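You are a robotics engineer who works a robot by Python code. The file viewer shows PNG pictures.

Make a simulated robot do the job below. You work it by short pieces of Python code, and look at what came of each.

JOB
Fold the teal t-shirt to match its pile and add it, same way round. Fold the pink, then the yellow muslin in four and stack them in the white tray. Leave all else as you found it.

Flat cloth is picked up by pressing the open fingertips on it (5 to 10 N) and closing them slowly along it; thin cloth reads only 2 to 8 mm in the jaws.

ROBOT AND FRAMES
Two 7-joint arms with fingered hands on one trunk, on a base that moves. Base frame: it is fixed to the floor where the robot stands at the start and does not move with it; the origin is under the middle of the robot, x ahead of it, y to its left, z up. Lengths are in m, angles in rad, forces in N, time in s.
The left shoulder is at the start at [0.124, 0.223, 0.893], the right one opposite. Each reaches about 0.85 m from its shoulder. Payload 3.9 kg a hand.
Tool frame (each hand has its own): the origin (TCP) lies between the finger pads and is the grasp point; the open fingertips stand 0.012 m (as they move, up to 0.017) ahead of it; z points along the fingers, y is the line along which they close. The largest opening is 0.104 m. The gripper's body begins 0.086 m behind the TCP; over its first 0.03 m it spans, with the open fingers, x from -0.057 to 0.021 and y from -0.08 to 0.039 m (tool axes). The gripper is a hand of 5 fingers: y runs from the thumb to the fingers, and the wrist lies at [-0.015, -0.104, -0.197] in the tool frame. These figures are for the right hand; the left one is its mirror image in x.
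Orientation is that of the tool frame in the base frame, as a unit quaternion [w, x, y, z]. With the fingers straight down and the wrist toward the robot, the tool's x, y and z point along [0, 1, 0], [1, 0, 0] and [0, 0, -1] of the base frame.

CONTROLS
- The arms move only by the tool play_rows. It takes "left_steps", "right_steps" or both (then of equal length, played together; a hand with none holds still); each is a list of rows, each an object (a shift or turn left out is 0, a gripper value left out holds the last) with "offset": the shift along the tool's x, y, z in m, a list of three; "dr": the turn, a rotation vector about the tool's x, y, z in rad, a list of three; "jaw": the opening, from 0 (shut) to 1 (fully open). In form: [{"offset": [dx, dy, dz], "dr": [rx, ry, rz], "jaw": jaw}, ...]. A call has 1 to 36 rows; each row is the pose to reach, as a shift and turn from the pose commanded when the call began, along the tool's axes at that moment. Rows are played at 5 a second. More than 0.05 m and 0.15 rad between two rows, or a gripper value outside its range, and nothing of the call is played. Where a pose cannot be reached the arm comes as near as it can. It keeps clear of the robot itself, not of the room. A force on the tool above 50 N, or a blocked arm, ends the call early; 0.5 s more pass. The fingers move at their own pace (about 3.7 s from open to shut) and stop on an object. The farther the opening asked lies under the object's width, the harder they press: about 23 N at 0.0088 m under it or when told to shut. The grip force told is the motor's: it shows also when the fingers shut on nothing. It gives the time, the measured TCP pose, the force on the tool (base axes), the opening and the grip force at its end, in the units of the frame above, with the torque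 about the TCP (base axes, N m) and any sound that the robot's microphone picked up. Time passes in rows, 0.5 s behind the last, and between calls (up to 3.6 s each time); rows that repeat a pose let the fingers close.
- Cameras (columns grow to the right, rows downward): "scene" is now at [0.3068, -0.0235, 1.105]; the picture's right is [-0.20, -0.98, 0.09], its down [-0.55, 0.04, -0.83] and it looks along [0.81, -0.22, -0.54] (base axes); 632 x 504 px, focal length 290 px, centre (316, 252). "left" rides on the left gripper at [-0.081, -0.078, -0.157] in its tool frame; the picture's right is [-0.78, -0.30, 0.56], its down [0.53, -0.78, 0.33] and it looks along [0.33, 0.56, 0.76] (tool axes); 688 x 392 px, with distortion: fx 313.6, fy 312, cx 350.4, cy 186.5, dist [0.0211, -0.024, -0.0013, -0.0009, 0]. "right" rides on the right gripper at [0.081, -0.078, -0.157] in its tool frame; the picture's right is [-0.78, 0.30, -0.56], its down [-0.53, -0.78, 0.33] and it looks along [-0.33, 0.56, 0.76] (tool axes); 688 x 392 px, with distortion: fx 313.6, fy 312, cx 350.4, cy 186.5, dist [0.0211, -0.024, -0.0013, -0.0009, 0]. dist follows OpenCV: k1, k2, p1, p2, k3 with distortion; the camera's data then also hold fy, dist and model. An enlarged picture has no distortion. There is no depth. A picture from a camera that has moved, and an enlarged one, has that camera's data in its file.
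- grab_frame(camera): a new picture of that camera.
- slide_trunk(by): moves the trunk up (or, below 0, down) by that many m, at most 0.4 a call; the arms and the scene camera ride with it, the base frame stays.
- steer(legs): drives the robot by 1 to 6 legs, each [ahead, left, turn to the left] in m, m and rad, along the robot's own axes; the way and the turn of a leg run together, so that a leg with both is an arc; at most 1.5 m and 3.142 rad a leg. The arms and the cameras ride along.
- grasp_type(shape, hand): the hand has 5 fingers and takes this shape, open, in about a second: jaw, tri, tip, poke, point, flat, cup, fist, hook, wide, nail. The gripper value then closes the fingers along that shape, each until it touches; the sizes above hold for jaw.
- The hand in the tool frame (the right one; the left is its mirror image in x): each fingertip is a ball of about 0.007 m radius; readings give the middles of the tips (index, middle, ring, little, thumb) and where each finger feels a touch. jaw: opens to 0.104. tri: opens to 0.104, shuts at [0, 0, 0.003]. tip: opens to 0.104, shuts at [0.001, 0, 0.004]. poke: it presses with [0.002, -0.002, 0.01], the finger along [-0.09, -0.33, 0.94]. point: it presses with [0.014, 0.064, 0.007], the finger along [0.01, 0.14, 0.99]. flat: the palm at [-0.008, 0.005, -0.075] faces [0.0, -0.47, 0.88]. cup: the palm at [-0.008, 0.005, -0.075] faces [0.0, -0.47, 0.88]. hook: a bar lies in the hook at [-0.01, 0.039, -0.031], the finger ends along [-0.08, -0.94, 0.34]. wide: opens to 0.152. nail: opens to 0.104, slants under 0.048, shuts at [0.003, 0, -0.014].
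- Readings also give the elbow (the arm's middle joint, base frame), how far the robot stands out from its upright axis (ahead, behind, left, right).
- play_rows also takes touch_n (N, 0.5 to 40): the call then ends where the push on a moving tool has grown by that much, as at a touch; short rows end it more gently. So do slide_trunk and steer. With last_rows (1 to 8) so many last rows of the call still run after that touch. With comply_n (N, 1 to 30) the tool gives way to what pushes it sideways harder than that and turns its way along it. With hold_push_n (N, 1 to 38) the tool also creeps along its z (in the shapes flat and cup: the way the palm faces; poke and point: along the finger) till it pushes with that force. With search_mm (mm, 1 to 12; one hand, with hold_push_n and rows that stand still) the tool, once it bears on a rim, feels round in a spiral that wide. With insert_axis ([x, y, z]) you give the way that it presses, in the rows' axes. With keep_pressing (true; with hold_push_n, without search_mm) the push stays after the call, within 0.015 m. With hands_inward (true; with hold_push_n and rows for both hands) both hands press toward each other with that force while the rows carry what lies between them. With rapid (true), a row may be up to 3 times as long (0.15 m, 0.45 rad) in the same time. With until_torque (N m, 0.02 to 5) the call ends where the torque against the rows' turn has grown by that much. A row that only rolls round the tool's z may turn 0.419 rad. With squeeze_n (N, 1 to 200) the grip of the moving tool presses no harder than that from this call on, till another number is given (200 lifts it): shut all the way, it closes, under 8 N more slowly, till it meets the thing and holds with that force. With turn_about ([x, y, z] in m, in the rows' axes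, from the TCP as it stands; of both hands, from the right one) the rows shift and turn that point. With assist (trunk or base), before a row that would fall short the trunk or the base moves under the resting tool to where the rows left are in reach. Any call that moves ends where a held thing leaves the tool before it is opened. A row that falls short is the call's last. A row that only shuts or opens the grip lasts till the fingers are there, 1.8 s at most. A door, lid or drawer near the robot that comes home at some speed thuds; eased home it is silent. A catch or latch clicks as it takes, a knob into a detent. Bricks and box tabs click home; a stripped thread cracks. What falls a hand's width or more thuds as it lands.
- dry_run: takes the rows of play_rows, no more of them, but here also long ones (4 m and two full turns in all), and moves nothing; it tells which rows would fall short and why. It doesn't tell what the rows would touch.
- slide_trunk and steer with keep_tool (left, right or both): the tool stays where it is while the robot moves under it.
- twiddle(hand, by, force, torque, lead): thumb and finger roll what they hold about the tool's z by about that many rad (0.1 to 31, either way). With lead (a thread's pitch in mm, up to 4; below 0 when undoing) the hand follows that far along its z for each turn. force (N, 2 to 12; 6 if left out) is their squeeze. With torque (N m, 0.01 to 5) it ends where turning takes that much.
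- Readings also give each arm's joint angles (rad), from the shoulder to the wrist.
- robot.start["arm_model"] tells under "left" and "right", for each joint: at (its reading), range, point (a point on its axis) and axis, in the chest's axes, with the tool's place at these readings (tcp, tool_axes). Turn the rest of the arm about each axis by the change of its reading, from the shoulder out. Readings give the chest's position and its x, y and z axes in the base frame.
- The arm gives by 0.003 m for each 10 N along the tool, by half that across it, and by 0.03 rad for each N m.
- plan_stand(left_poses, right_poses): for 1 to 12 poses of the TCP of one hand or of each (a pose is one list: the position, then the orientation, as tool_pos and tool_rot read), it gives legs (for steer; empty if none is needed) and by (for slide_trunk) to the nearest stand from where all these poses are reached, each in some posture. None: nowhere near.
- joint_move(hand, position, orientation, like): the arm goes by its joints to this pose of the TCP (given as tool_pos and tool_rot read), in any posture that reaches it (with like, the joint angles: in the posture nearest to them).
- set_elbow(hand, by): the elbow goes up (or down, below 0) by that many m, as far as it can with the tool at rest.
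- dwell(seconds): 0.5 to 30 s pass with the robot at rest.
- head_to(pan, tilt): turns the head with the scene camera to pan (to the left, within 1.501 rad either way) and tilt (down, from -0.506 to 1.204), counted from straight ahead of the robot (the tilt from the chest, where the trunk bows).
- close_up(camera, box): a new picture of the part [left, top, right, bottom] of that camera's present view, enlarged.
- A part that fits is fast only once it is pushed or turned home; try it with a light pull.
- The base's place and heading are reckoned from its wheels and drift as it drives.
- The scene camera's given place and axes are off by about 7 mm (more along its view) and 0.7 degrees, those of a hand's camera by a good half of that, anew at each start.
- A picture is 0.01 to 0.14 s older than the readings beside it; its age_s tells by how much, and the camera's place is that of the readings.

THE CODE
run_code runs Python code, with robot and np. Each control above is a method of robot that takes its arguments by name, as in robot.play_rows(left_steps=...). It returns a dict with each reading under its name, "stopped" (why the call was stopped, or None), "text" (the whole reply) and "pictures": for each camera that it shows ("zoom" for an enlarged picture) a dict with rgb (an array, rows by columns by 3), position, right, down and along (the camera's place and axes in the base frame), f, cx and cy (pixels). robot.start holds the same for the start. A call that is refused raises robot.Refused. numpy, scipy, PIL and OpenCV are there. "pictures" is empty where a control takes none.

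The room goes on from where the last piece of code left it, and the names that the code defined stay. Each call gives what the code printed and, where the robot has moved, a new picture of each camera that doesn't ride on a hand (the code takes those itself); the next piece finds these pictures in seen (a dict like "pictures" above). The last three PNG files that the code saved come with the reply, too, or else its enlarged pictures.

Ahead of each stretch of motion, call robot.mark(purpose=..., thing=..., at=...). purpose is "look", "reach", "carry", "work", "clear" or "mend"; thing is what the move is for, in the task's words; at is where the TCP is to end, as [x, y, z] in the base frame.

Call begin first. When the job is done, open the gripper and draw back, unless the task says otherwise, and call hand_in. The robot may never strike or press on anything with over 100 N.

Request:
begin()

```text
The code runs in /workdir/runs/start0.
time: 0.0
left_tool_pos: [0.5509, 0.0562, 0.9641]
left_tool_rot: [0.001, 0.707, 0.707, -0.001]
left_ft_force: [0.0, 0.0, 0.0]
left_ft_torque: [0.0, 0.0, 0.0]
left_finger_gap: 0.1036
left_grasp_force: 0.0
left_shape: jaw
left_fingertips: [[-0.006, 0.0584, 0.0028], [0.0105, 0.059, 0.0045], [0.0282, 0.0594, 0.0], [0.0425, 0.058, -0.0195], [0.0001, -0.0585, 0.002]]
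left_joint angles: [2.555, 0.456, -1.4, 1.707, 1.52, -1.714, 1.243]
left_elbow: [0.377, 0.35, 1.059]
right_tool_pos: [0.4569, -0.3344, 0.9945]
right_tool_rot: [0.0, 0.706, 0.708, 0.001]
right_ft_force: [0.0, 0.0, 0.0]
right_ft_torque: [0.0, 0.0, 0.0]
right_finger_gap: 0.1036
right_grasp_force: 0.1
right_shape: jaw
right_fingertips: [[0.0058, 0.0583, 0.004], [-0.0108, 0.0593, 0.0042], [-0.0282, 0.0597, 0.0001], [-0.0436, 0.0572, -0.0191], [-0.0007, -0.0598, 0.0026]]
right_joint angles: [0.567, 2.121, 0.534, 1.915, 2.016, -1.386, 0.578]
right_elbow: [0.113, -0.497, 1.073]
trunk travel left (down, up): [-0.048, 0.344]
robot x, y, heading: [0.0015, 0.0021, -0.001]
stands out: [0.63, 0.46, 0.42, 0.58]
chest position: [0.0896, -0.0011, 0.9081]
chest axes: [[0.9138, 0.0005, -0.4061], [0.0, 1.0, 0.0012], [0.4061, -0.0011, 0.9138]]
head pan, tilt: [-0.222, 0.169]
at 0 s; pictures: scene
```

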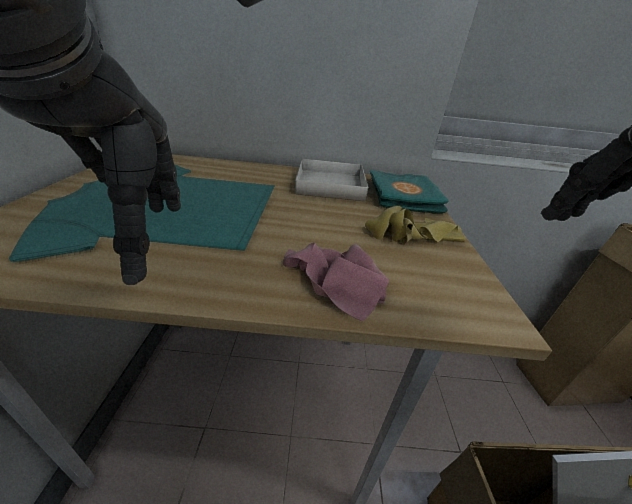

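```python
import json, numpy as np
from PIL import Image
print({k:v for k,v in robot.start.items() if k not in('pictures','text')})
p=robot.start['pictures']['scene']
print({k:v for k,v in p.items() if k!='rgb'})
def save(p,name,scale=1):
    im=Image.fromarray(np.asarray(p['rgb']).astype(np.uint8))
    if scale!=1: im=im.resize((int(im.width*scale),int(im.height*scale)),Image.LANCZOS)
    im.save(name)
r=robot.close_up(camera='scene',box=[350,150,480,254]); z1=r['pictures']['zoom']; save(z1,'z1.png')
print({k:v for k,v in z1.items() if k!='rgb'}, z1['rgb'].shape)
l=robot.grab_frame(camera='left')['pictures']['left']; save(l,'l.png',1.5)
rr=robot.grab_frame(camera='right')['pictures']['right']; save(rr,'r.png',1.5)
print({k:v for k,v in l.items() if k!='rgb'})
```

```text
{'stopped': None, 'time': 0.0, 'left_tool_pos': [0.5509, 0.0562, 0.9641], 'left_tool_rot': [0.001, 0.707, 0.707, -0.001], 'left_ft_force': [0.0, 0.0, 0.0], 'left_ft_torque': [0.0, 0.0, 0.0], 'left_finger_gap': 0.1036, 'left_grasp_force': 0.0, 'left_shape': 'jaw', 'left_fingertips': [[-0.006, 0.0584, 0.0028], [0.0105, 0.059, 0.0045], [0.0282, 0.0594, 0.0], [0.0425, 0.058, -0.0195], [0.0001, -0.0585, 0.002]], 'left_joint angles': [2.555, 0.456, -1.4, 1.707, 1.52, -1.714, 1.243], 'left_elbow': [0.377, 0.35, 1.059], 'right_tool_pos': [0.4569, -0.3344, 0.9945], 'right_tool_rot': [0.0, 0.706, 0.708, 0.001], 'right_ft_force': [0.0, 0.0, 0.0], 'right_ft_torque': [0.0, 0.0, 0.0], 'right_finger_gap': 0.1036, 'right_grasp_force': 0.1, 'right_shape': 'jaw', 'right_fingertips': [[0.0058, 0.0583, 0.004], [-0.0108, 0.0593, 0.0042], [-0.0282, 0.0597, 0.0001], [-0.0436, 0.0572, -0.0191], [-0.0007, -0.0598, 0.0026]], 'right_joint angles': [0.567, 2.121, 0.534, 1.915, 2.016, -1.386, 0.578], 'right_elbow': [0.113, -0.497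, 1.073], 'trunk travel left (down, up)': [-0.048, 0.344], 'robot x, y, heading': [0.0015, 0.0021, -0.001], 'stands out': [0.63, 0.46, 0.42, 0.58], 'chest position': [0.0896, -0.0011, 0.9081], 'chest axes': [[0.9138, 0.0005, -0.4061], [0.0, 1.0, 0.0012], [0.4061, -0.0011, 0.9138]], 'head pan, tilt': [-0.222, 0.169], 'arm_model': {'left': {'at': [2.55603, 0.45623, -1.39888, 1.70728, 1.51948, -1.71374, 1.24267], 'range': [[-1.15192, 2.96706], [-0.40143, 2.56563], [-2.56563, 2.56563], [0.03491, 2.51327], [-2.86234, 2.86234], [-2.00713, 2.00713], [-3.00197, 3.00197]], 'point': [[0.0374, 0.1546, -0.0003], [0.0375, 0.2241, -0.0004], [0.086, 0.2675, 0.0732], [0.2013, 0.3509, 0.2542], [0.214, 0.2667, 0.3043], [0.2197, 0.0743, 0.3765], [0.2679, 0.0741, 0.3499]], 'axis': [[-0.0005, -1.0, 0.0011], [-0.8349, 0.001, 0.5504], [-0.4943, -0.4411, -0.749], [0.864, -0.1544, -0.4792], [-0.0276, 0.9358, -0.3513], [-0.4577, -0.3243, -0.8278], [-0.8757, 0.0032, 0.4829]], 'slides': [False, False, False, False, False, False, False], 'tcp': [0.3956, 0.0585, 0.2392], 'tool_axes': [[0.0017, 1.0, -0.0035], [0.9127, -0.0001, 0.4087], [0.4087, -0.0039, -0.9127]]}, 'right': {'at': [0.56741, 2.1211, 0.53459, 1.91463, 2.01551, -1.38562, 0.57858], 'range': [[-1.15192, 2.96706], [-0.40143, 2.56563], [-2.56563, 2.56563], [0.03491, 2.51327], [-2.86234, 2.86234], [-2.00713, 2.00713], [-3.00197, 3.00197]], 'point': [[0.0373, -0.1525, 0.0], [0.0372, -0.222, 0.0001], [0.0095, -0.3057, 0.0435], [-0.0456, -0.4957, 0.1612], [0.0063, -0.4578, 0.2363], [0.1208, -0.3471, 0.3664], [0.169, -0.347, 0.34]], 'axis': [[-0.0005, -1.0, 0.0011], [-0.8418, -0.0002, -0.5397], [-0.2827, -0.8517, 0.4412], [-0.8245, 0.4508, 0.342], [0.5568, 0.5385, 0.6324], [0.2636, -0.8366, 0.4803], [0.8768, 0.0002, -0.4808]], 'slides': [False, False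, False, False, False, False, False], 'tcp': [0.297, -0.3321, 0.2295], 'tool_axes': [[-0.0008, 1.0, -0.001], [0.9117, 0.0011, 0.4109], [0.4109, -0.0006, -0.9117]]}}}
{'position': array([ 0.3068, -0.0235,  1.105 ]), 'right': array([-0.2006, -0.9757,  0.088 ]), 'down': array([-0.55  ,  0.0378, -0.8343]), 'along': array([ 0.8107, -0.2157, -0.5443]), 'f': 289.7, 'cx': 316.0, 'cy': 252.0, 'age_s': 0.048}
{'position': array([ 0.3068, -0.0235,  1.105 ]), 'right': array([-0.2006, -0.9757,  0.088 ]), 'down': array([-0.55  ,  0.0378, -0.8343]), 'along': array([ 0.8107, -0.2157, -0.5443]), 'f': 1404.1, 'cx': -163.8, 'cy': 494.3, 'age_s': 0.048} (504, 632, 3)
{'position': array([ 0.4726, -0.0254,  1.1206]), 'right': array([-0.2945, -0.7766, -0.5568]), 'down': array([-0.7762,  0.5343, -0.3347]), 'along': array([ 0.5575,  0.3337, -0.7602]), 'f': 313.6, 'cx': 350.4, 'cy': 186.5, 'fy': 312.0, 'dist': array([ 0.0211, -0.024 , -0.0013, -0.0009,  0.    ]), 'model': 'radial', 'age_s': 0.024}
at 0 s; pictures: z1.png, l.png, r.png
```

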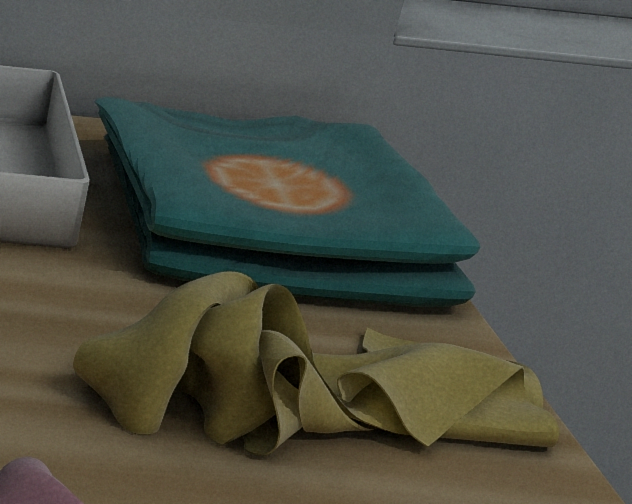

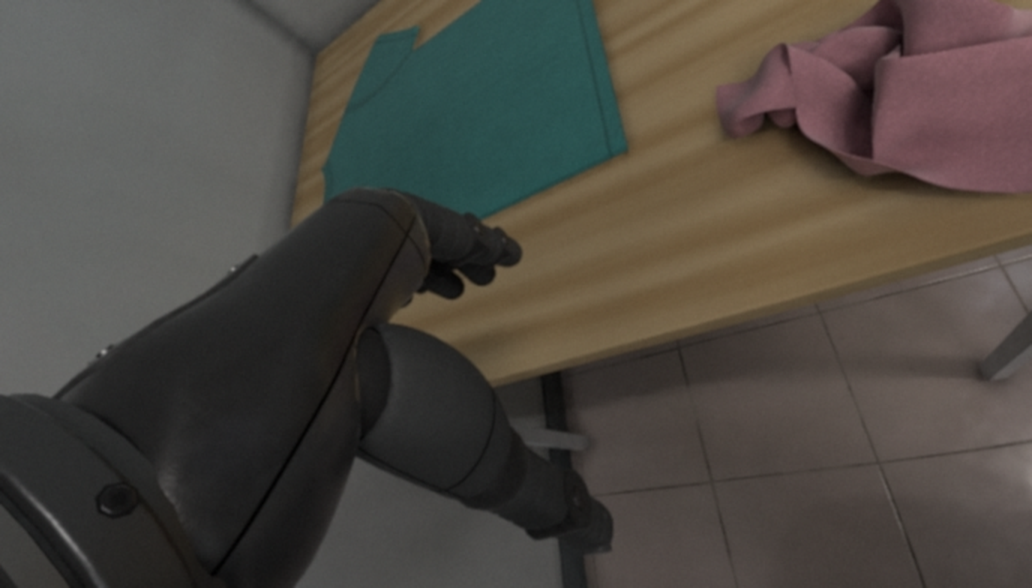

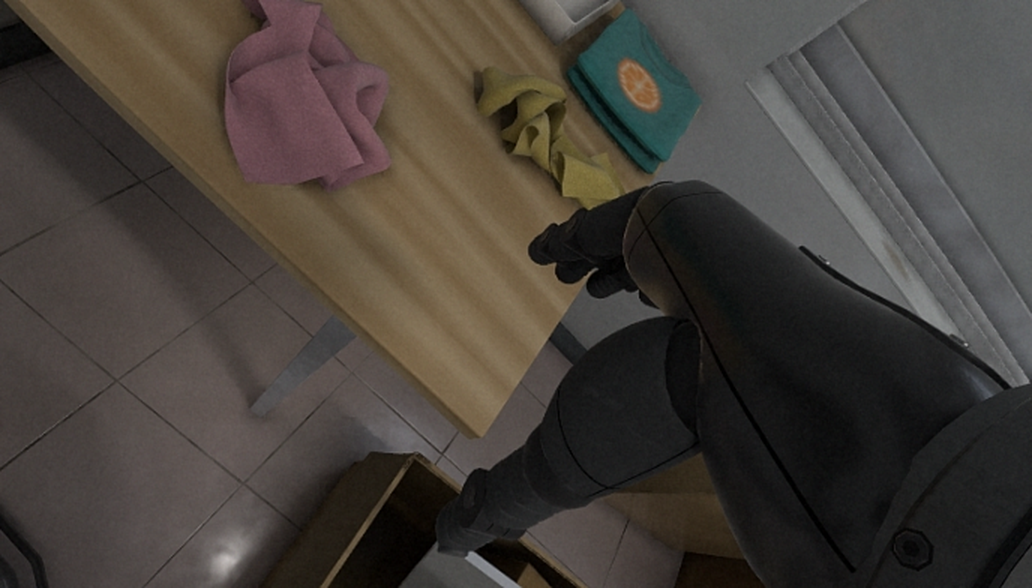

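```python
import cv2
from scipy.spatial.transform import Rotation as Rot
def ray(p,u,v):
    f=p['f']; fy=p.get('fy',f)
    if 'dist' in p and p['dist'] is not None:
        K=np.array([[f,0,p['cx']],[0,fy,p['cy']],[0,0,1.]])
        x,y=cv2.undistortPoints(np.array([[[u,v]]],float),K,np.array(p['dist'],float))[0,0]
    else: x=(u-p['cx'])/f; y=(v-p['cy'])/fy
    d=np.array(p['along'])+x*np.array(p['right'])+y*np.array(p['down'])
    return np.array(p['position'],float), d/np.linalg.norm(d)
def onz(p,u,v,z):
    o,d=ray(p,u,v); return o+d*(z-o[2])/d[2]
def proj(p,X):
    X=np.atleast_2d(np.array(X,float))-np.array(p['position'])
    c=np.stack([X@p['right'],X@p['down'],X@p['along']],1)
    x=c[:,0]/c[:,2]; y=c[:,1]/c[:,2]
    if 'dist' in p and p['dist'] is not None:
        k1,k2,p1,p2,k3=p['dist']; r2=np.minimum(x*x+y*y,3); s=1+k1*r2+k2*r2**2+k3*r2**3
        x,y=x*s+2*p1*x*y+p2*(r2+2*x*x), y*s+p1*(r2+2*y*y)+2*p2*x*y
    return np.stack([p['cx']+p['f']*x,p['cy']+p.get('fy',p['f'])*y],1)
def tri(*obs):
    A=np.zeros((3,3));b=np.zeros(3);R=[]
    for p,u,v in obs:
        o,d=ray(p,u,v);M=np.eye(3)-np.outer(d,d);A+=M;b+=M@o;R.append((o,M))
    X=np.linalg.solve(A,b); return X,[round(float(np.linalg.norm(M@(X-o))),4) for o,M in R]
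np.set_printoptions(precision=4,suppress=True,linewidth=160)
S0=robot.start['pictures']['scene']; L0=l; R0=rr
def zoom(cam,box,name=None):
    z=robot.close_up(camera=cam,box=box)['pictures']['zoom']
    if name: save(z,name)
    return z
print(tri((S0,551,350),(R0,481/1.5,431/1.5)))
print(tri((S0,245,250),(L0,627/1.5,150/1.5)))
print(tri((S0,283,262),(L0,718/1.5,88/1.5)))
print(tri((S0,363,320),(R0,246/1.5,181/1.5)))
za=zoom('scene',[0,130,200,290],'z1.png')
zb=zoom('scene',[270,140,400,244],'z2.png')
zc=zoom('right',[340,0,500,130],'z3.png')
print(zc['rgb'].shape)
```

```text
(array([ 0.4845, -0.4123,  0.8101]), [0.0027, 0.0027])
(array([ 0.7384, -0.0151,  0.8252]), [0.0032, 0.0032])
(array([ 0.7731, -0.094 ,  0.7761]), [0.0123, 0.0123])
(array([ 0.5649, -0.172 ,  0.8108]), [0.004, 0.004])
(389, 688, 3)
at 0 s; pictures: z1.png, z2.png, z3.png
```

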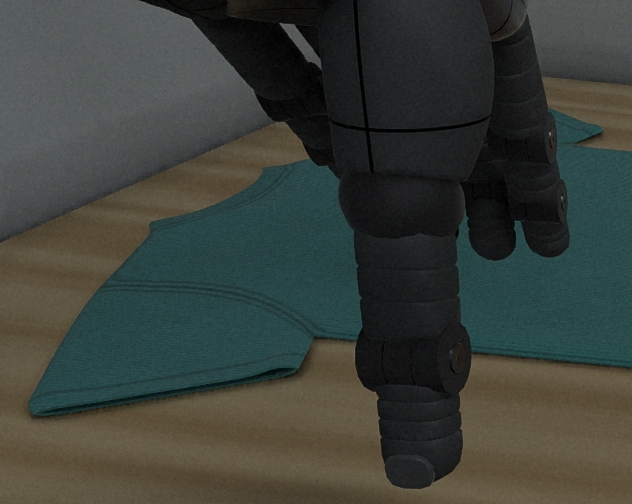

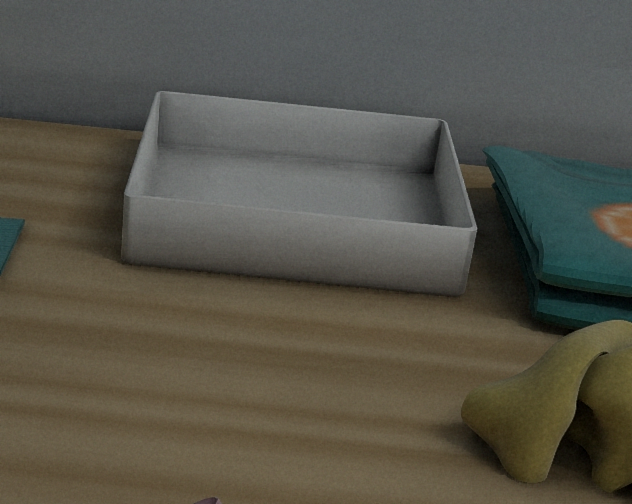

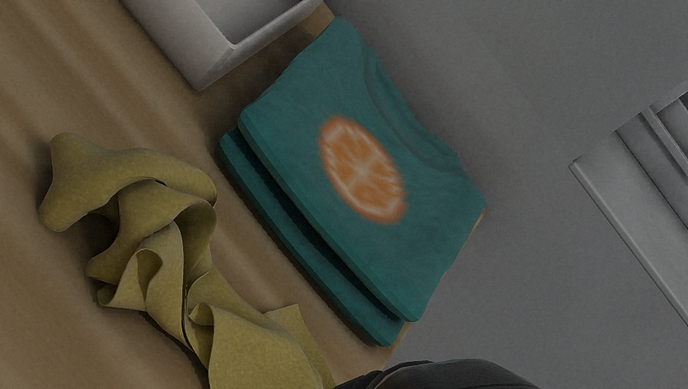

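```python
for n,a,b in [('top nl',(150,222),(240,113)),('top nr',(478,245),(414,318)),('top fl',(97,100),(340,17)),('top fr',(372,125),(486,208)),('orange',(278,185),(362,170)),('low nl',(143,262),(218,147)),('low nr',(472,290),(390,345))]:
    print(n,tri((z1,*a),(zc,*b)))
print('tray nr bottom',tri((zb,464,295),(zc,197,91)))
print('tray nr top',tri((zb,475,229),(zc,231,45)))
def ortho(p,z,xr,yr,res=0.001,name=None,grid=0.05,gain=1.5):
    xs=np.arange(xr[1],xr[0],-res); ys=np.arange(yr[1],yr[0],-res)
    X,Y=np.meshgrid(xs,ys,indexing='ij')
    P=np.stack([X.ravel(),Y.ravel(),np.full(X.size,z)],1)
    uv=proj(p,P).astype(np.float32)
    front=((P-p['position'])@p['along'])>0.02
    uv[~front]=-1
    im=cv2.remap(np.asarray(p['rgb']).astype(np.uint8),uv[:,0].reshape(X.shape),uv[:,1].reshape(X.shape),cv2.INTER_CUBIC)
    im=np.clip(im.astype(float)*gain,0,255).astype(np.uint8)
    if grid:
        ov=im.copy()
        for x in np.arange(np.ceil(xr[0]/grid)*grid,xr[1],grid):
            r_=int(round((xr[1]-x)/res)); cv2.line(ov,(0,r_),(im.shape[1],r_),(255,255,255),1)
        for y in np.arange(np.ceil(yr[0]/grid)*grid,yr[1],grid):
            c=int(round((yr[1]-y)/res)); cv2.line(ov,(c,0),(c,im.shape[0]),(255,255,255),1)
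        im=cv2.addWeighted(im,0.75,ov,0.25,0)
        for x in np.arange(np.ceil(xr[0]/grid)*grid,xr[1],grid):
            r_=int(round((xr[1]-x)/res)); cv2.putText(im,'%.2f'%x,(2,r_-2),0,0.38,(255,255,0),1)
        for y in np.arange(np.ceil(yr[0]/grid)*grid,yr[1],grid):
            c=int(round((yr[1]-y)/res)); cv2.putText(im,'%.2f'%y,(c+1,11),0,0.36,(255,255,0),1)
    if name: Image.fromarray(im).save(name)
    return im
ortho(S0,0.80,(0.4,1.25),(-0.6,0.7),name='o1.png');
ortho(L0,0.80,(0.4,1.25),(-0.6,0.7),name='o2.png');
ortho(R0,0.80,(0.4,1.25),(-0.6,0.7),name='o3.png');
```

```text
top nl (array([ 0.9481, -0.3499,  0.8346]), [0.0037, 0.0037])
top nr (array([ 0.8995, -0.5129,  0.8418]), [0.005, 0.005])
top fl (array([ 1.1338, -0.3884,  0.84  ]), [0.0033, 0.0033])
top fr (array([ 1.1001, -0.568 ,  0.8358]), [0.0067, 0.0067])
orange (array([ 0.9931, -0.445 ,  0.839 ]), [0.0031, 0.0031])
low nl (array([ 0.9492, -0.3533,  0.809 ]), [0.0061, 0.0061])
low nr (array([ 0.898 , -0.5185,  0.8165]), [0.0055, 0.0055])
tray nr bottom (array([ 0.9791, -0.3249,  0.8076]), [0.0033, 0.0033])
tray nr top (array([ 0.9766, -0.3225,  0.8468]), [0.003, 0.003])
at 0 s; pictures: o1.png, o2.png, o3.png
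```

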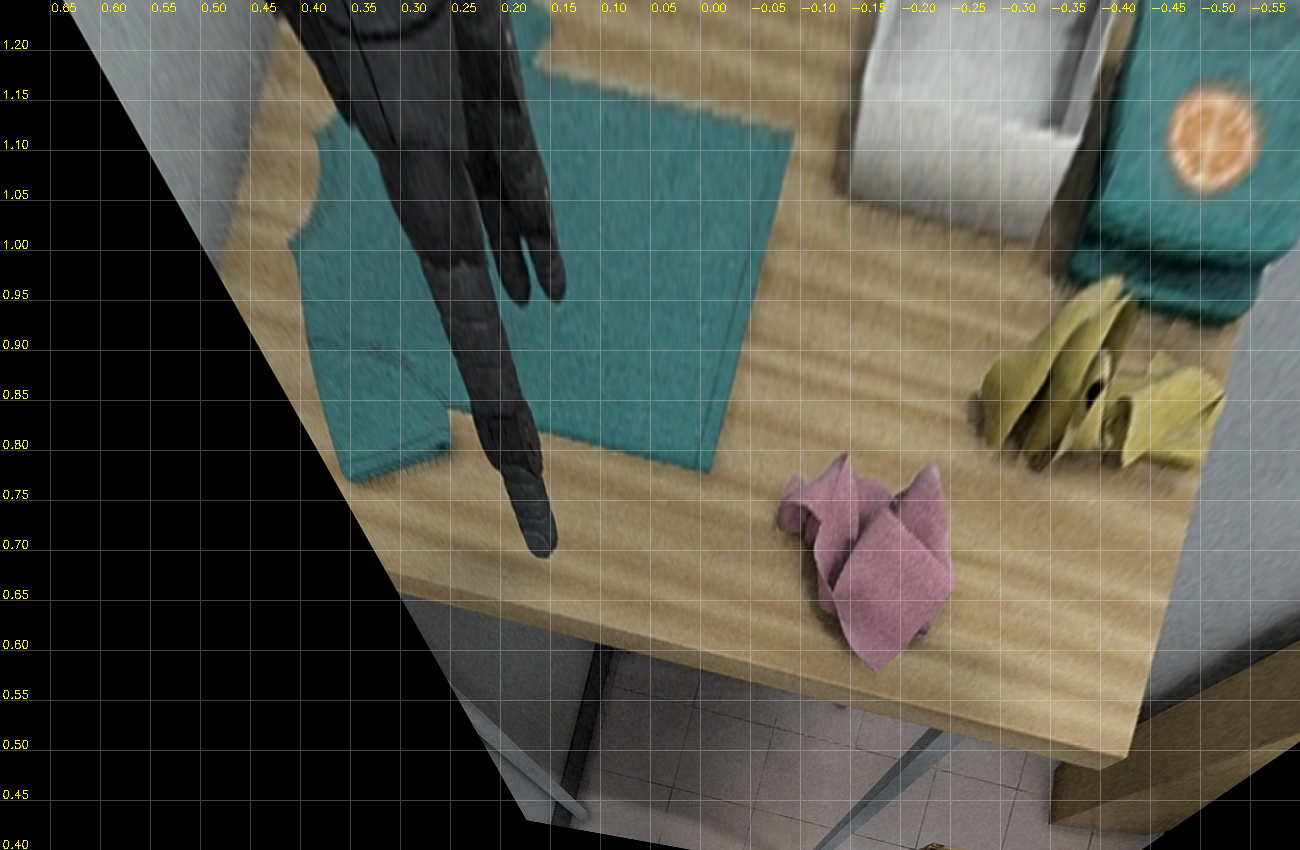

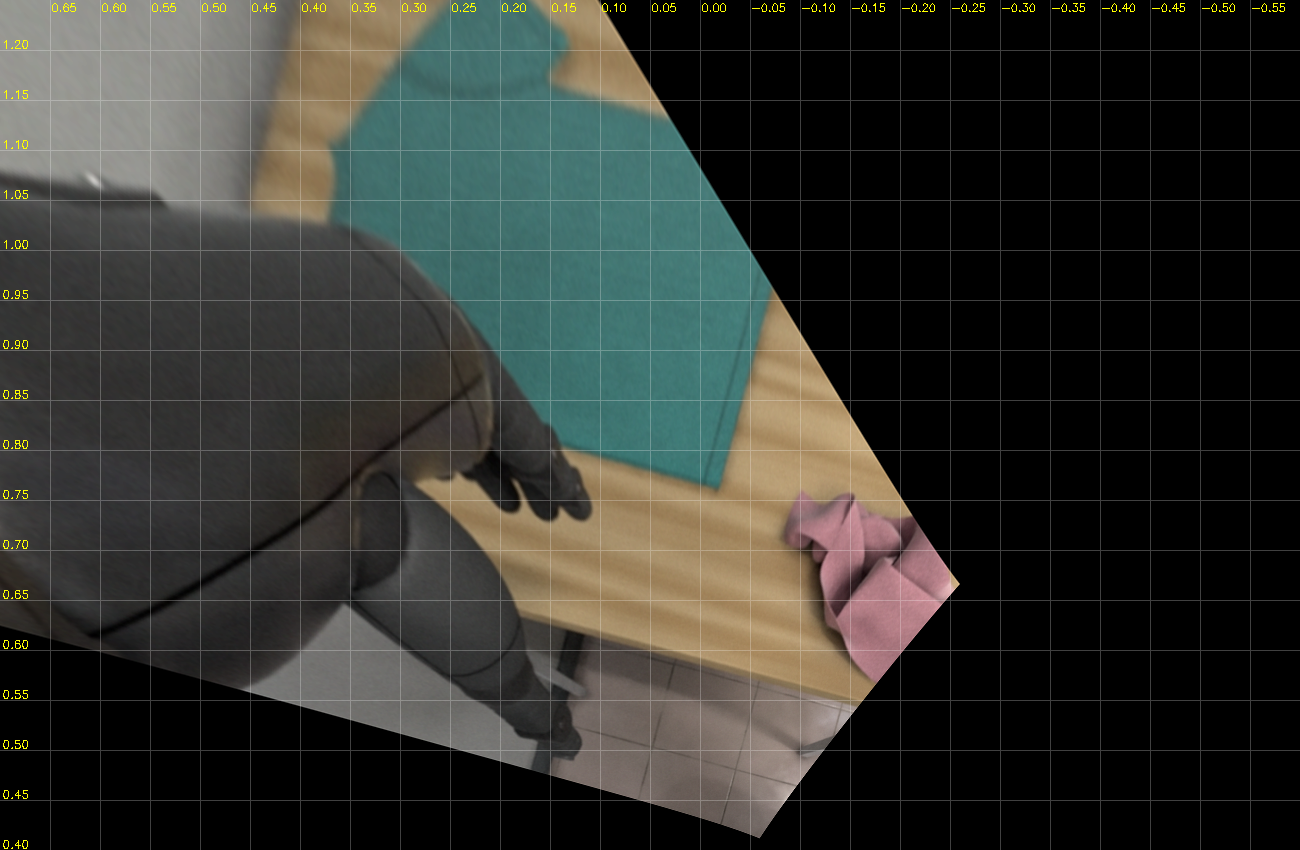

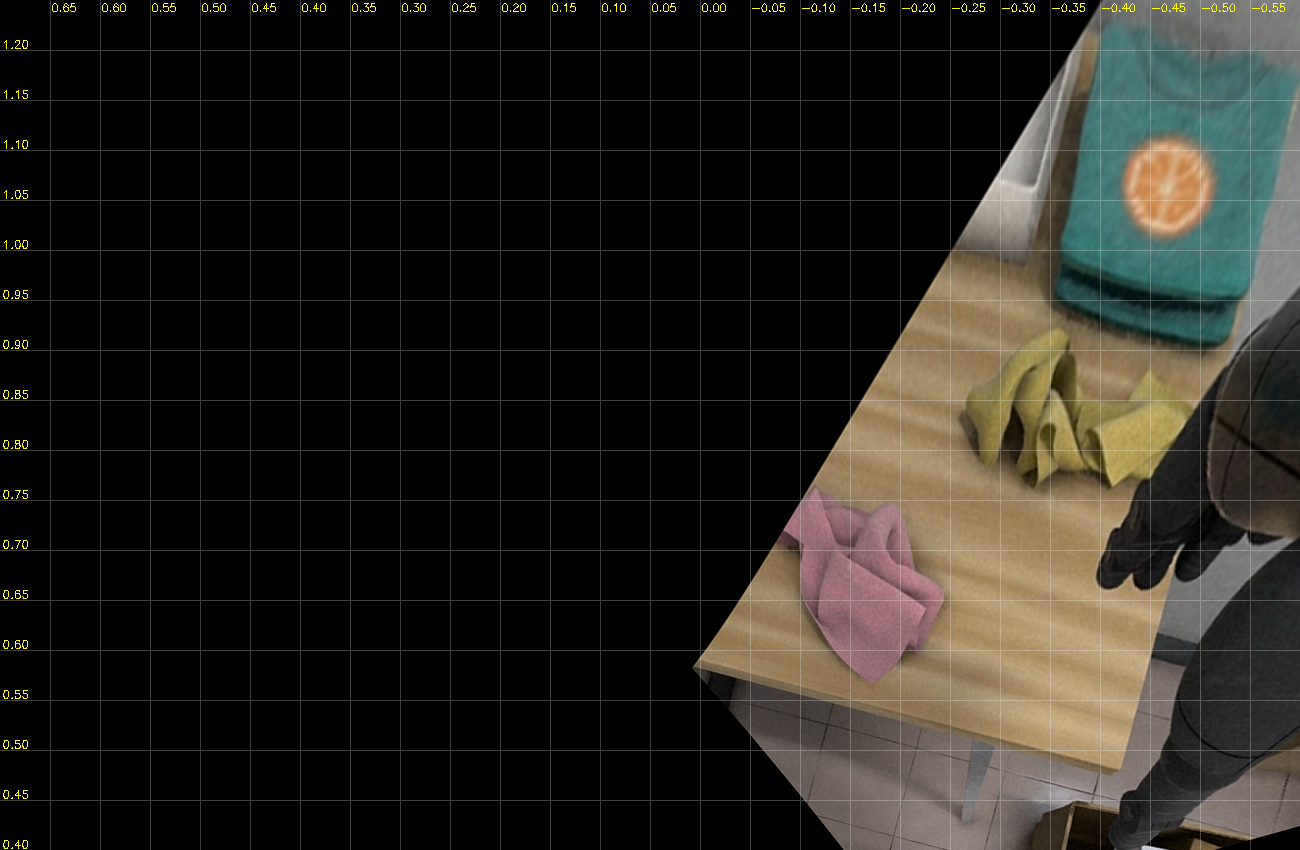

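```python
ortho(S0,0.0,(-0.2,1.8),(-1.3,1.1),res=0.002,grid=0.1,name='o1.png',gain=2);
ortho(L0,0.0,(-0.2,1.8),(-1.3,1.1),res=0.002,grid=0.1,name='o2.png',gain=2);
ortho(R0,0.0,(-0.2,1.8),(-1.3,1.1),res=0.002,grid=0.1,name='o3.png',gain=2);
import inspect
print([m for m in dir(robot) if not m.startswith('_')])
```

```text
['Refused', 'start']
at 0 s; pictures: o1.png, o2.png, o3.png
```

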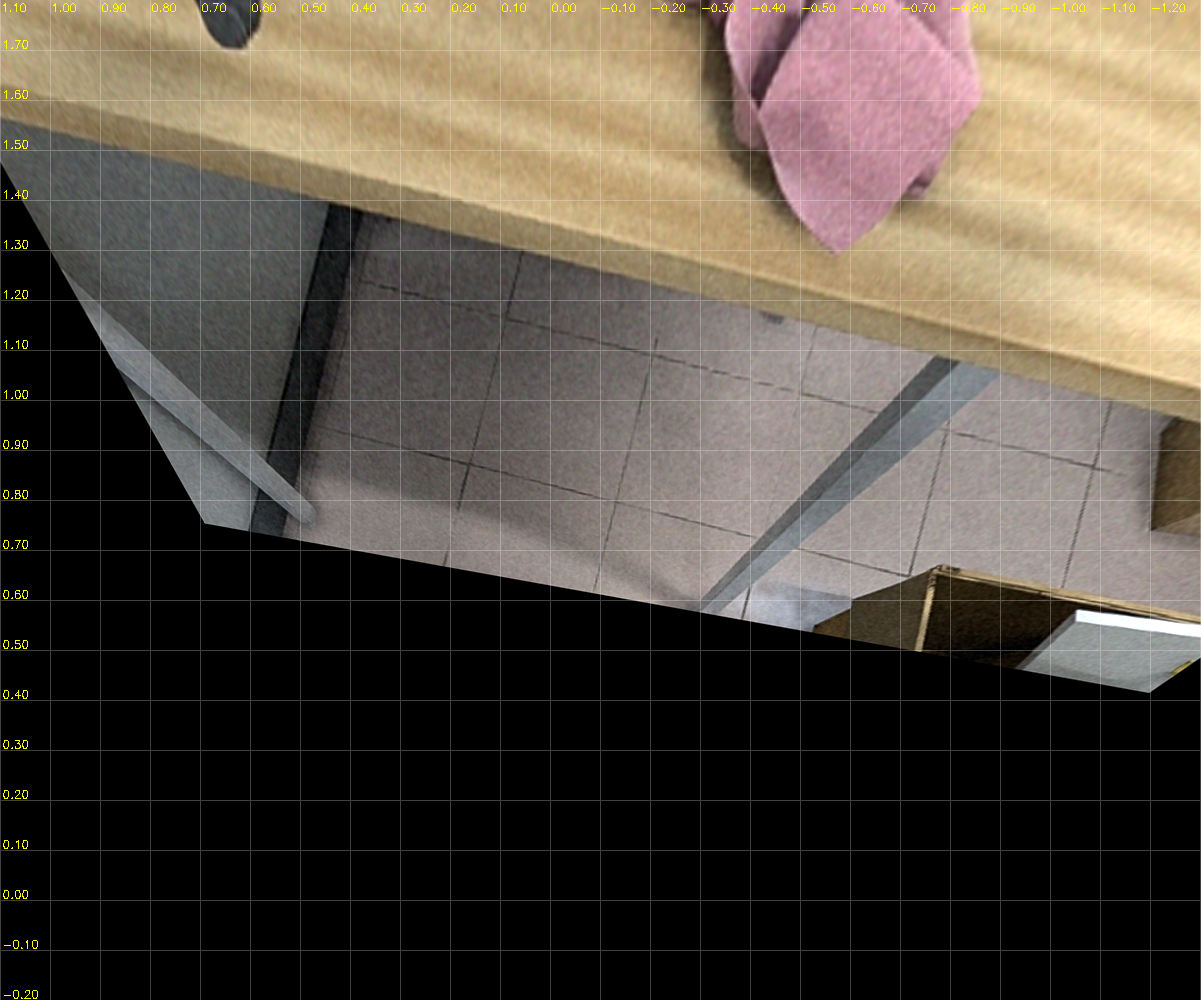

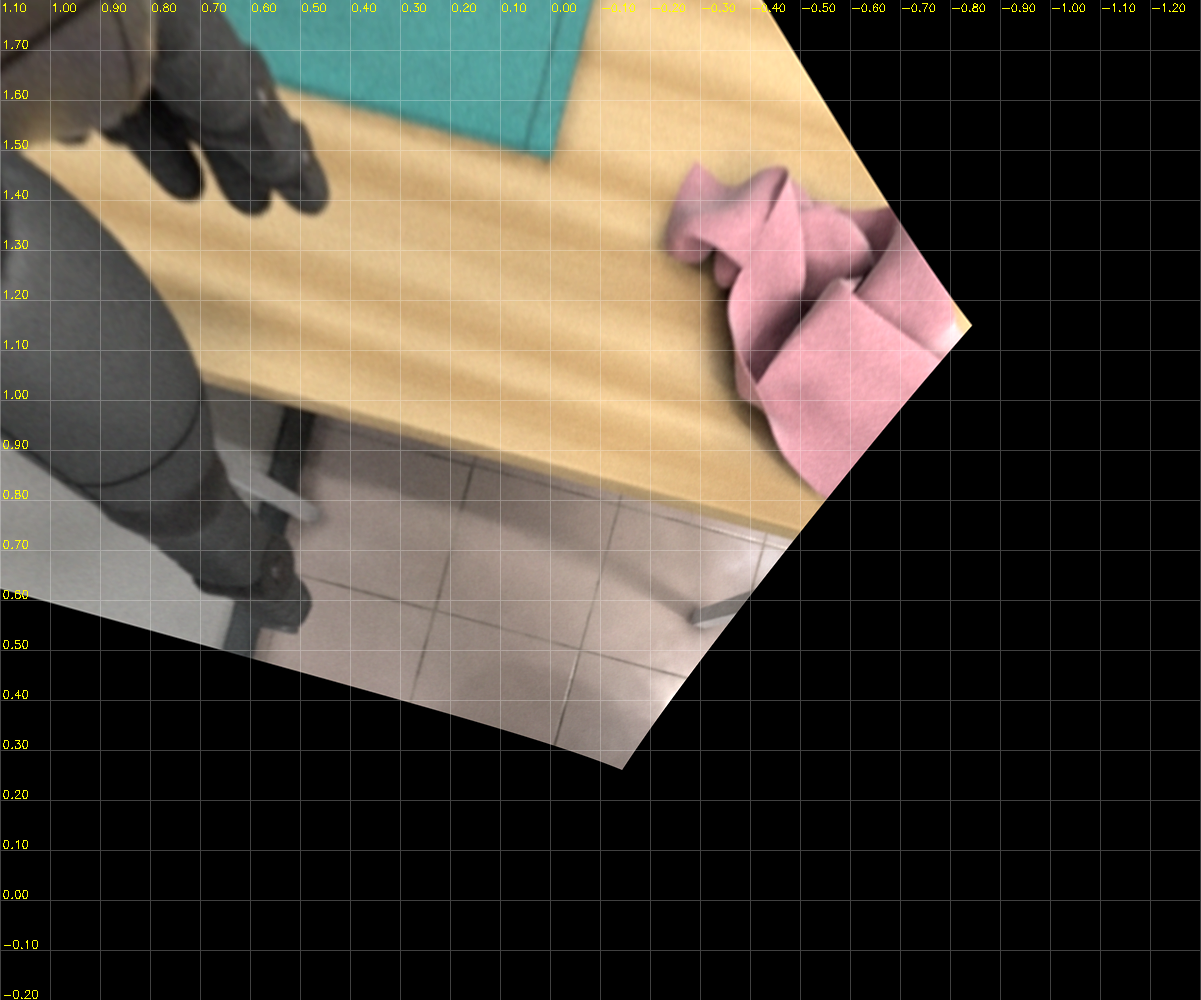

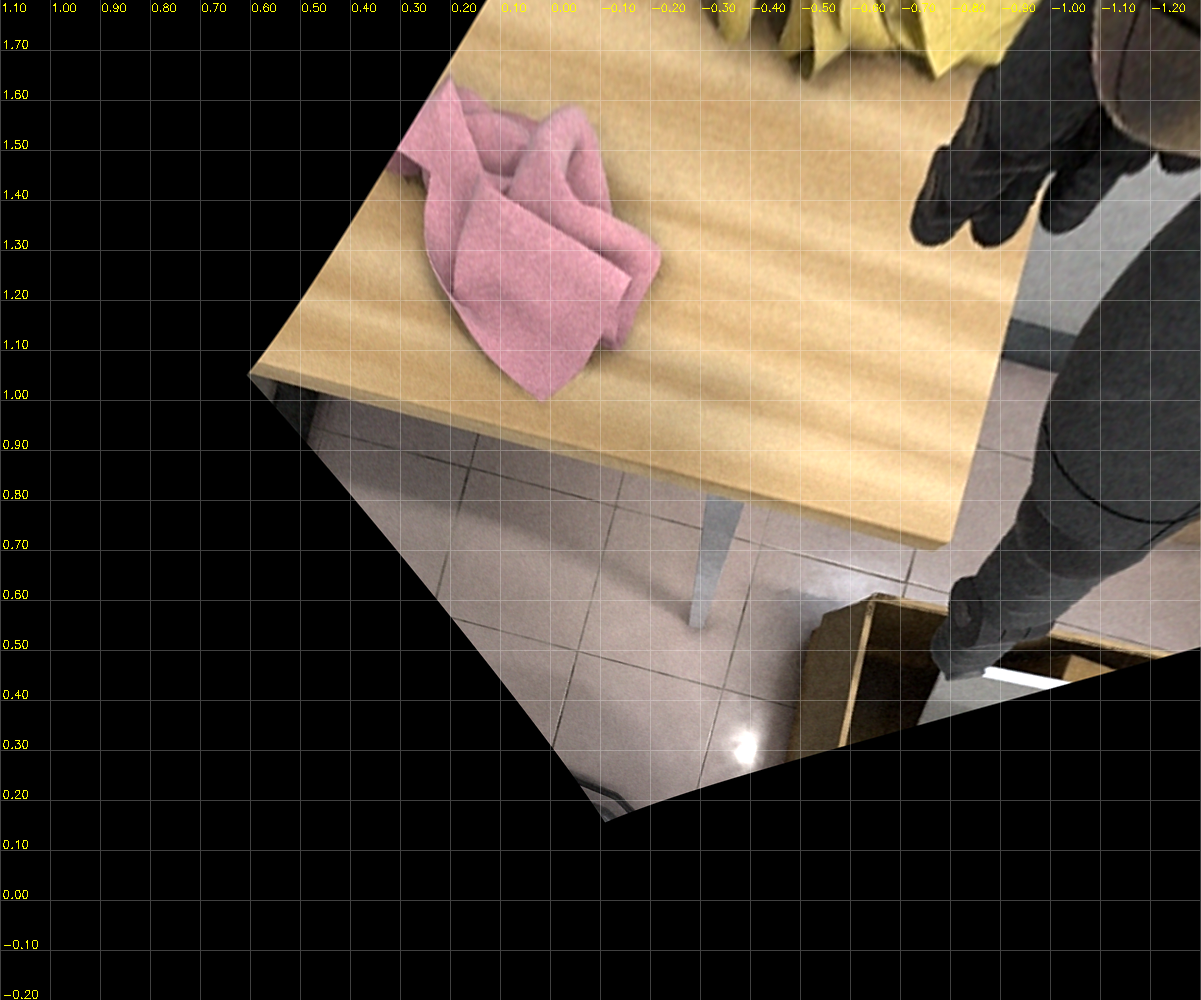

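```python
TH=-0.245; ZT=0.81
U=np.array([np.cos(TH),np.sin(TH),0]); V=np.array([-np.sin(TH),np.cos(TH),0]); Z=np.array([0,0,1.])
def B(u,v,z): return U*u+V*v+Z*z
def T(X): X=np.array(X,float); return np.stack([X@U,X@V,X@Z],-1)
def Rdown(yaw=0.,pitch=0.,roll=0.):
    # yaw: heading of tool y in the table frame; pitch>0 tips the fingers forward (toward tool +y); roll about tool y
    R0_=np.array([[0,1,0],[1,0,0],[0,0,-1.]]).T
    return Rot.from_euler('z',TH+yaw).as_matrix()@R0_@Rot.from_euler('x',-pitch).as_matrix()@Rot.from_euler('y',roll).as_matrix()
def q_of(R): x,y,z,w=Rot.from_matrix(R).as_quat(); return [float(w),float(x),float(y),float(z)]
def R_of(q): return Rot.from_quat([q[1],q[2],q[3],q[0]]).as_matrix()
def pose(u,v,z,yaw=0,pitch=0,roll=0): return [float(a) for a in B(u,v,z)]+q_of(Rdown(yaw,pitch,roll))
def orthoT(p,z,ur,vr,res=0.001,name=None,grid=0.05,gain=1.5,marks=()):
    q=dict(p)
    for k in('position','right','down','along'): q[k]=T(p[k])
    im=ortho(q,z,ur,vr,res,None,grid,gain)
    for m in marks: cv2.circle(im,(int(round((vr[1]-m[1])/res)),int(round((ur[1]-m[0])/res))),4,(255,0,0),1)
    if name: Image.fromarray(im).save(name)
    return im
orthoT(S0,0.81,(0.5,1.3),(-0.4,0.8),name='o1.png');
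orthoT(L0,0.81,(0.5,1.3),(-0.4,0.8),name='o2.png');
r=robot.plan_stand(left_poses=[pose(0.70,0.52,0.825),pose(1.14,0.52,0.825),pose(0.9,0.52,0.95)],right_poses=[pose(0.76,0.21,0.825),pose(1.07,0.21,0.825),pose(0.9,0.21,0.95)])
print(r['text'])
print(Rdown(0,0.3))
```

```text
legs: [[0.6, 0.0, 0.0], [0.0, 0.0, -0.262]]
by: 0.3
[[ 0.2426  0.9268  0.2867]
 [ 0.9701 -0.2317 -0.0717]
 [ 0.      0.2955 -0.9553]]
at 0 s; pictures: scene, o1.png, o2.png
```

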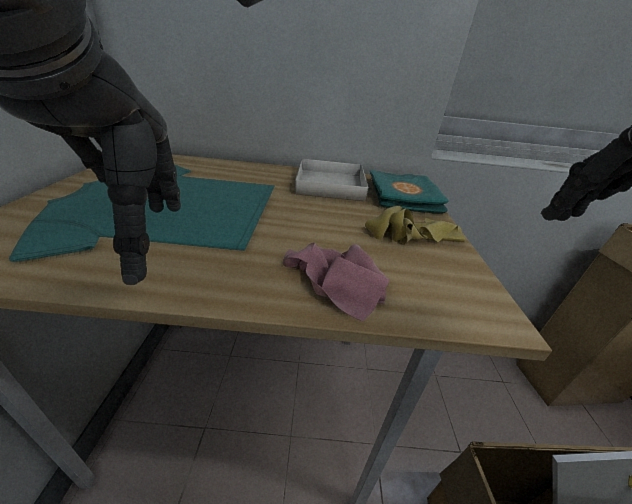

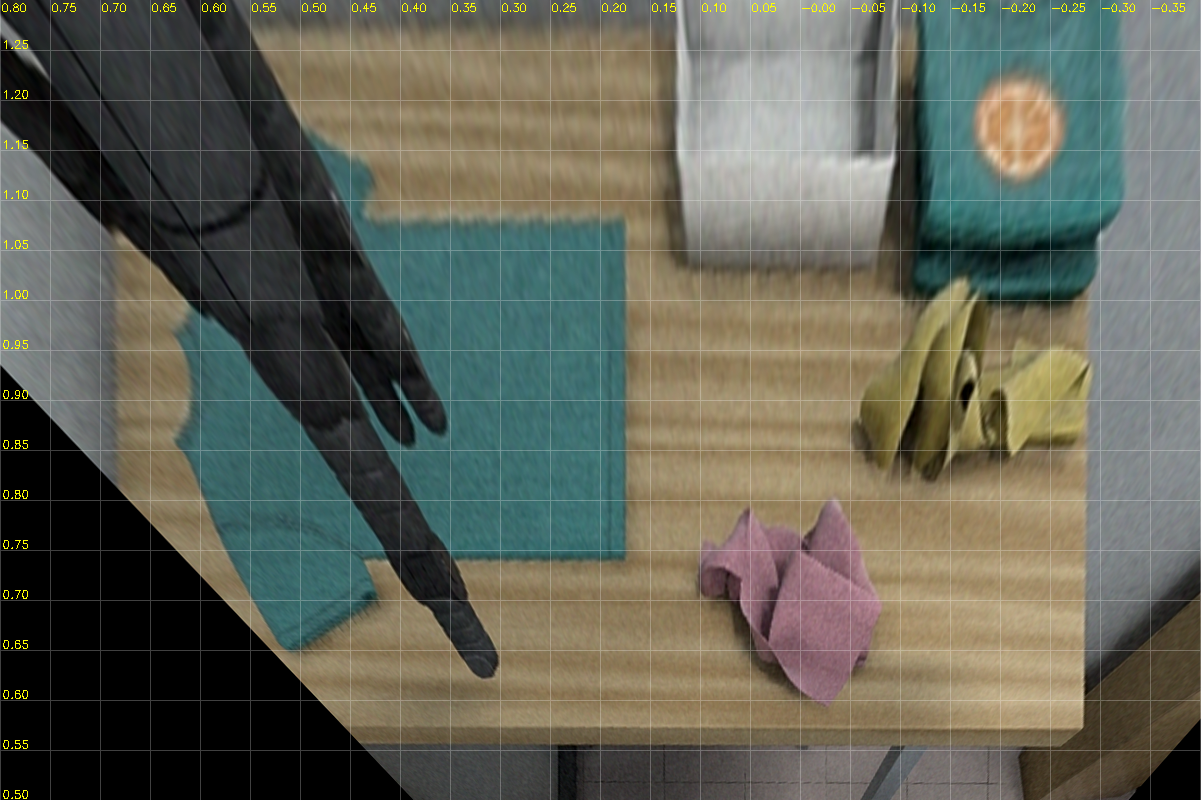

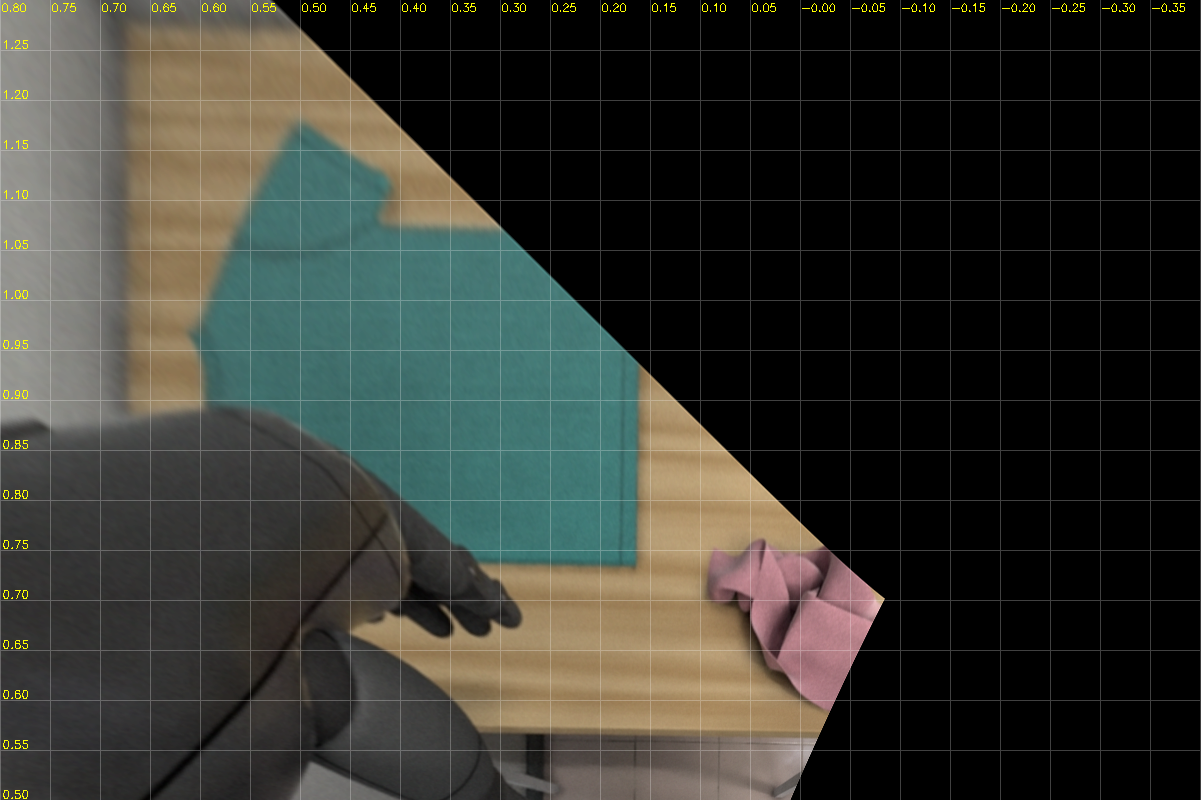

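```python
robot.mark(purpose='reach',thing='teal t-shirt',at=[0.55,0.056,1.26])
r=robot.slide_trunk(by=0.3)
print(r['text'])
last=r
```

```text
time: 4.3
left_tool_pos: [0.5511, 0.0557, 1.2631]
left_tool_rot: [0.0, 0.707, 0.707, 0.0]
left_ft_force: [0.1, 0.0, -0.3]
left_ft_torque: [0.0, 0.0, 0.0]
left_finger_gap: 0.1036
left_grasp_force: 0.0
left_shape: jaw
left_fingertips: [[-0.006, 0.0584, 0.0028], [0.0105, 0.059, 0.0045], [0.0282, 0.0594, 0.0], [0.0425, 0.058, -0.0195], [0.0001, -0.0585, 0.002]]
left_joint angles: [1.751, 0.283, -1.068, 1.381, 1.042, -1.799, 0.92]
left_elbow: [0.326, 0.298, 1.298]
right_tool_pos: [0.4573, -0.3349, 1.2938]
right_tool_rot: [0.001, 0.706, 0.708, 0.004]
right_ft_force: [0.0, 0.1, -0.2]
right_ft_torque: [-0.02, -0.01, -0.01]
right_finger_gap: 0.1036
right_grasp_force: 0.1
right_shape: jaw
right_fingertips: [[0.0058, 0.0583, 0.004], [-0.0108, 0.0593, 0.0042], [-0.0282, 0.0597, 0.0001], [-0.0436, 0.0572, -0.0191], [-0.0007, -0.0598, 0.0026]]
right_joint angles: [-0.197, 2.274, 0.534, 1.714, 1.991, -1.096, 0.51]
right_elbow: [0.074, -0.466, 1.445]
trunk travel left (down, up): [-0.348, 0.044]
robot x, y, heading: [0.0015, 0.0021, -0.001]
stands out: [0.63, 0.34, 0.37, 0.55]
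chest position: [-0.026, -0.0016, 1.2333]
chest axes: [[1.0, 0.0, -0.0095], [0.0, 1.0, 0.0013], [0.0095, -0.0013, 1.0]]
head pan, tilt: [-0.222, 0.169]
at 4 s; pictures: scene
```

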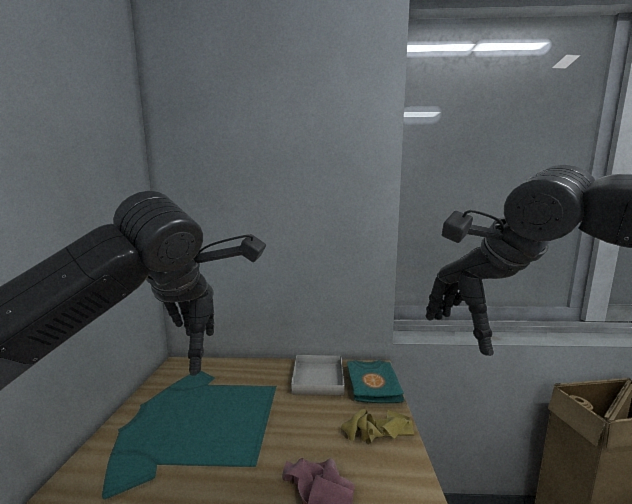

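```python
S1=seen['scene']
robot.mark(purpose='look',thing='teal t-shirt',at=[0.55,0.056,1.26])
r=robot.head_to(pan=-0.1,tilt=0.85); last=r
S2=robot.grab_frame(camera='scene')['pictures']['scene']
print({k:v for k,v in S2.items() if k!='rgb'})
orthoT(S2,0.81,(0.5,1.3),(-0.4,0.8),name='o1.png',gain=1.3);
L2=robot.grab_frame(camera='left')['pictures']['left']; R2=robot.grab_frame(camera='right')['pictures']['right']
save(L2,'l.png',1.3); save(R2,'r.png',1.3)
```

```text
{'position': array([ 0.079 , -0.0101,  1.4352]), 'right': array([-0.0983, -0.9952, -0.0004]), 'down': array([-0.7529,  0.0746, -0.6539]), 'along': array([ 0.6507, -0.064 , -0.7566]), 'f': 289.7, 'cx': 316.0, 'cy': 252.0, 'age_s': 0.03}
at 6 s; pictures: scene, o1.png, l.png, r.png
```

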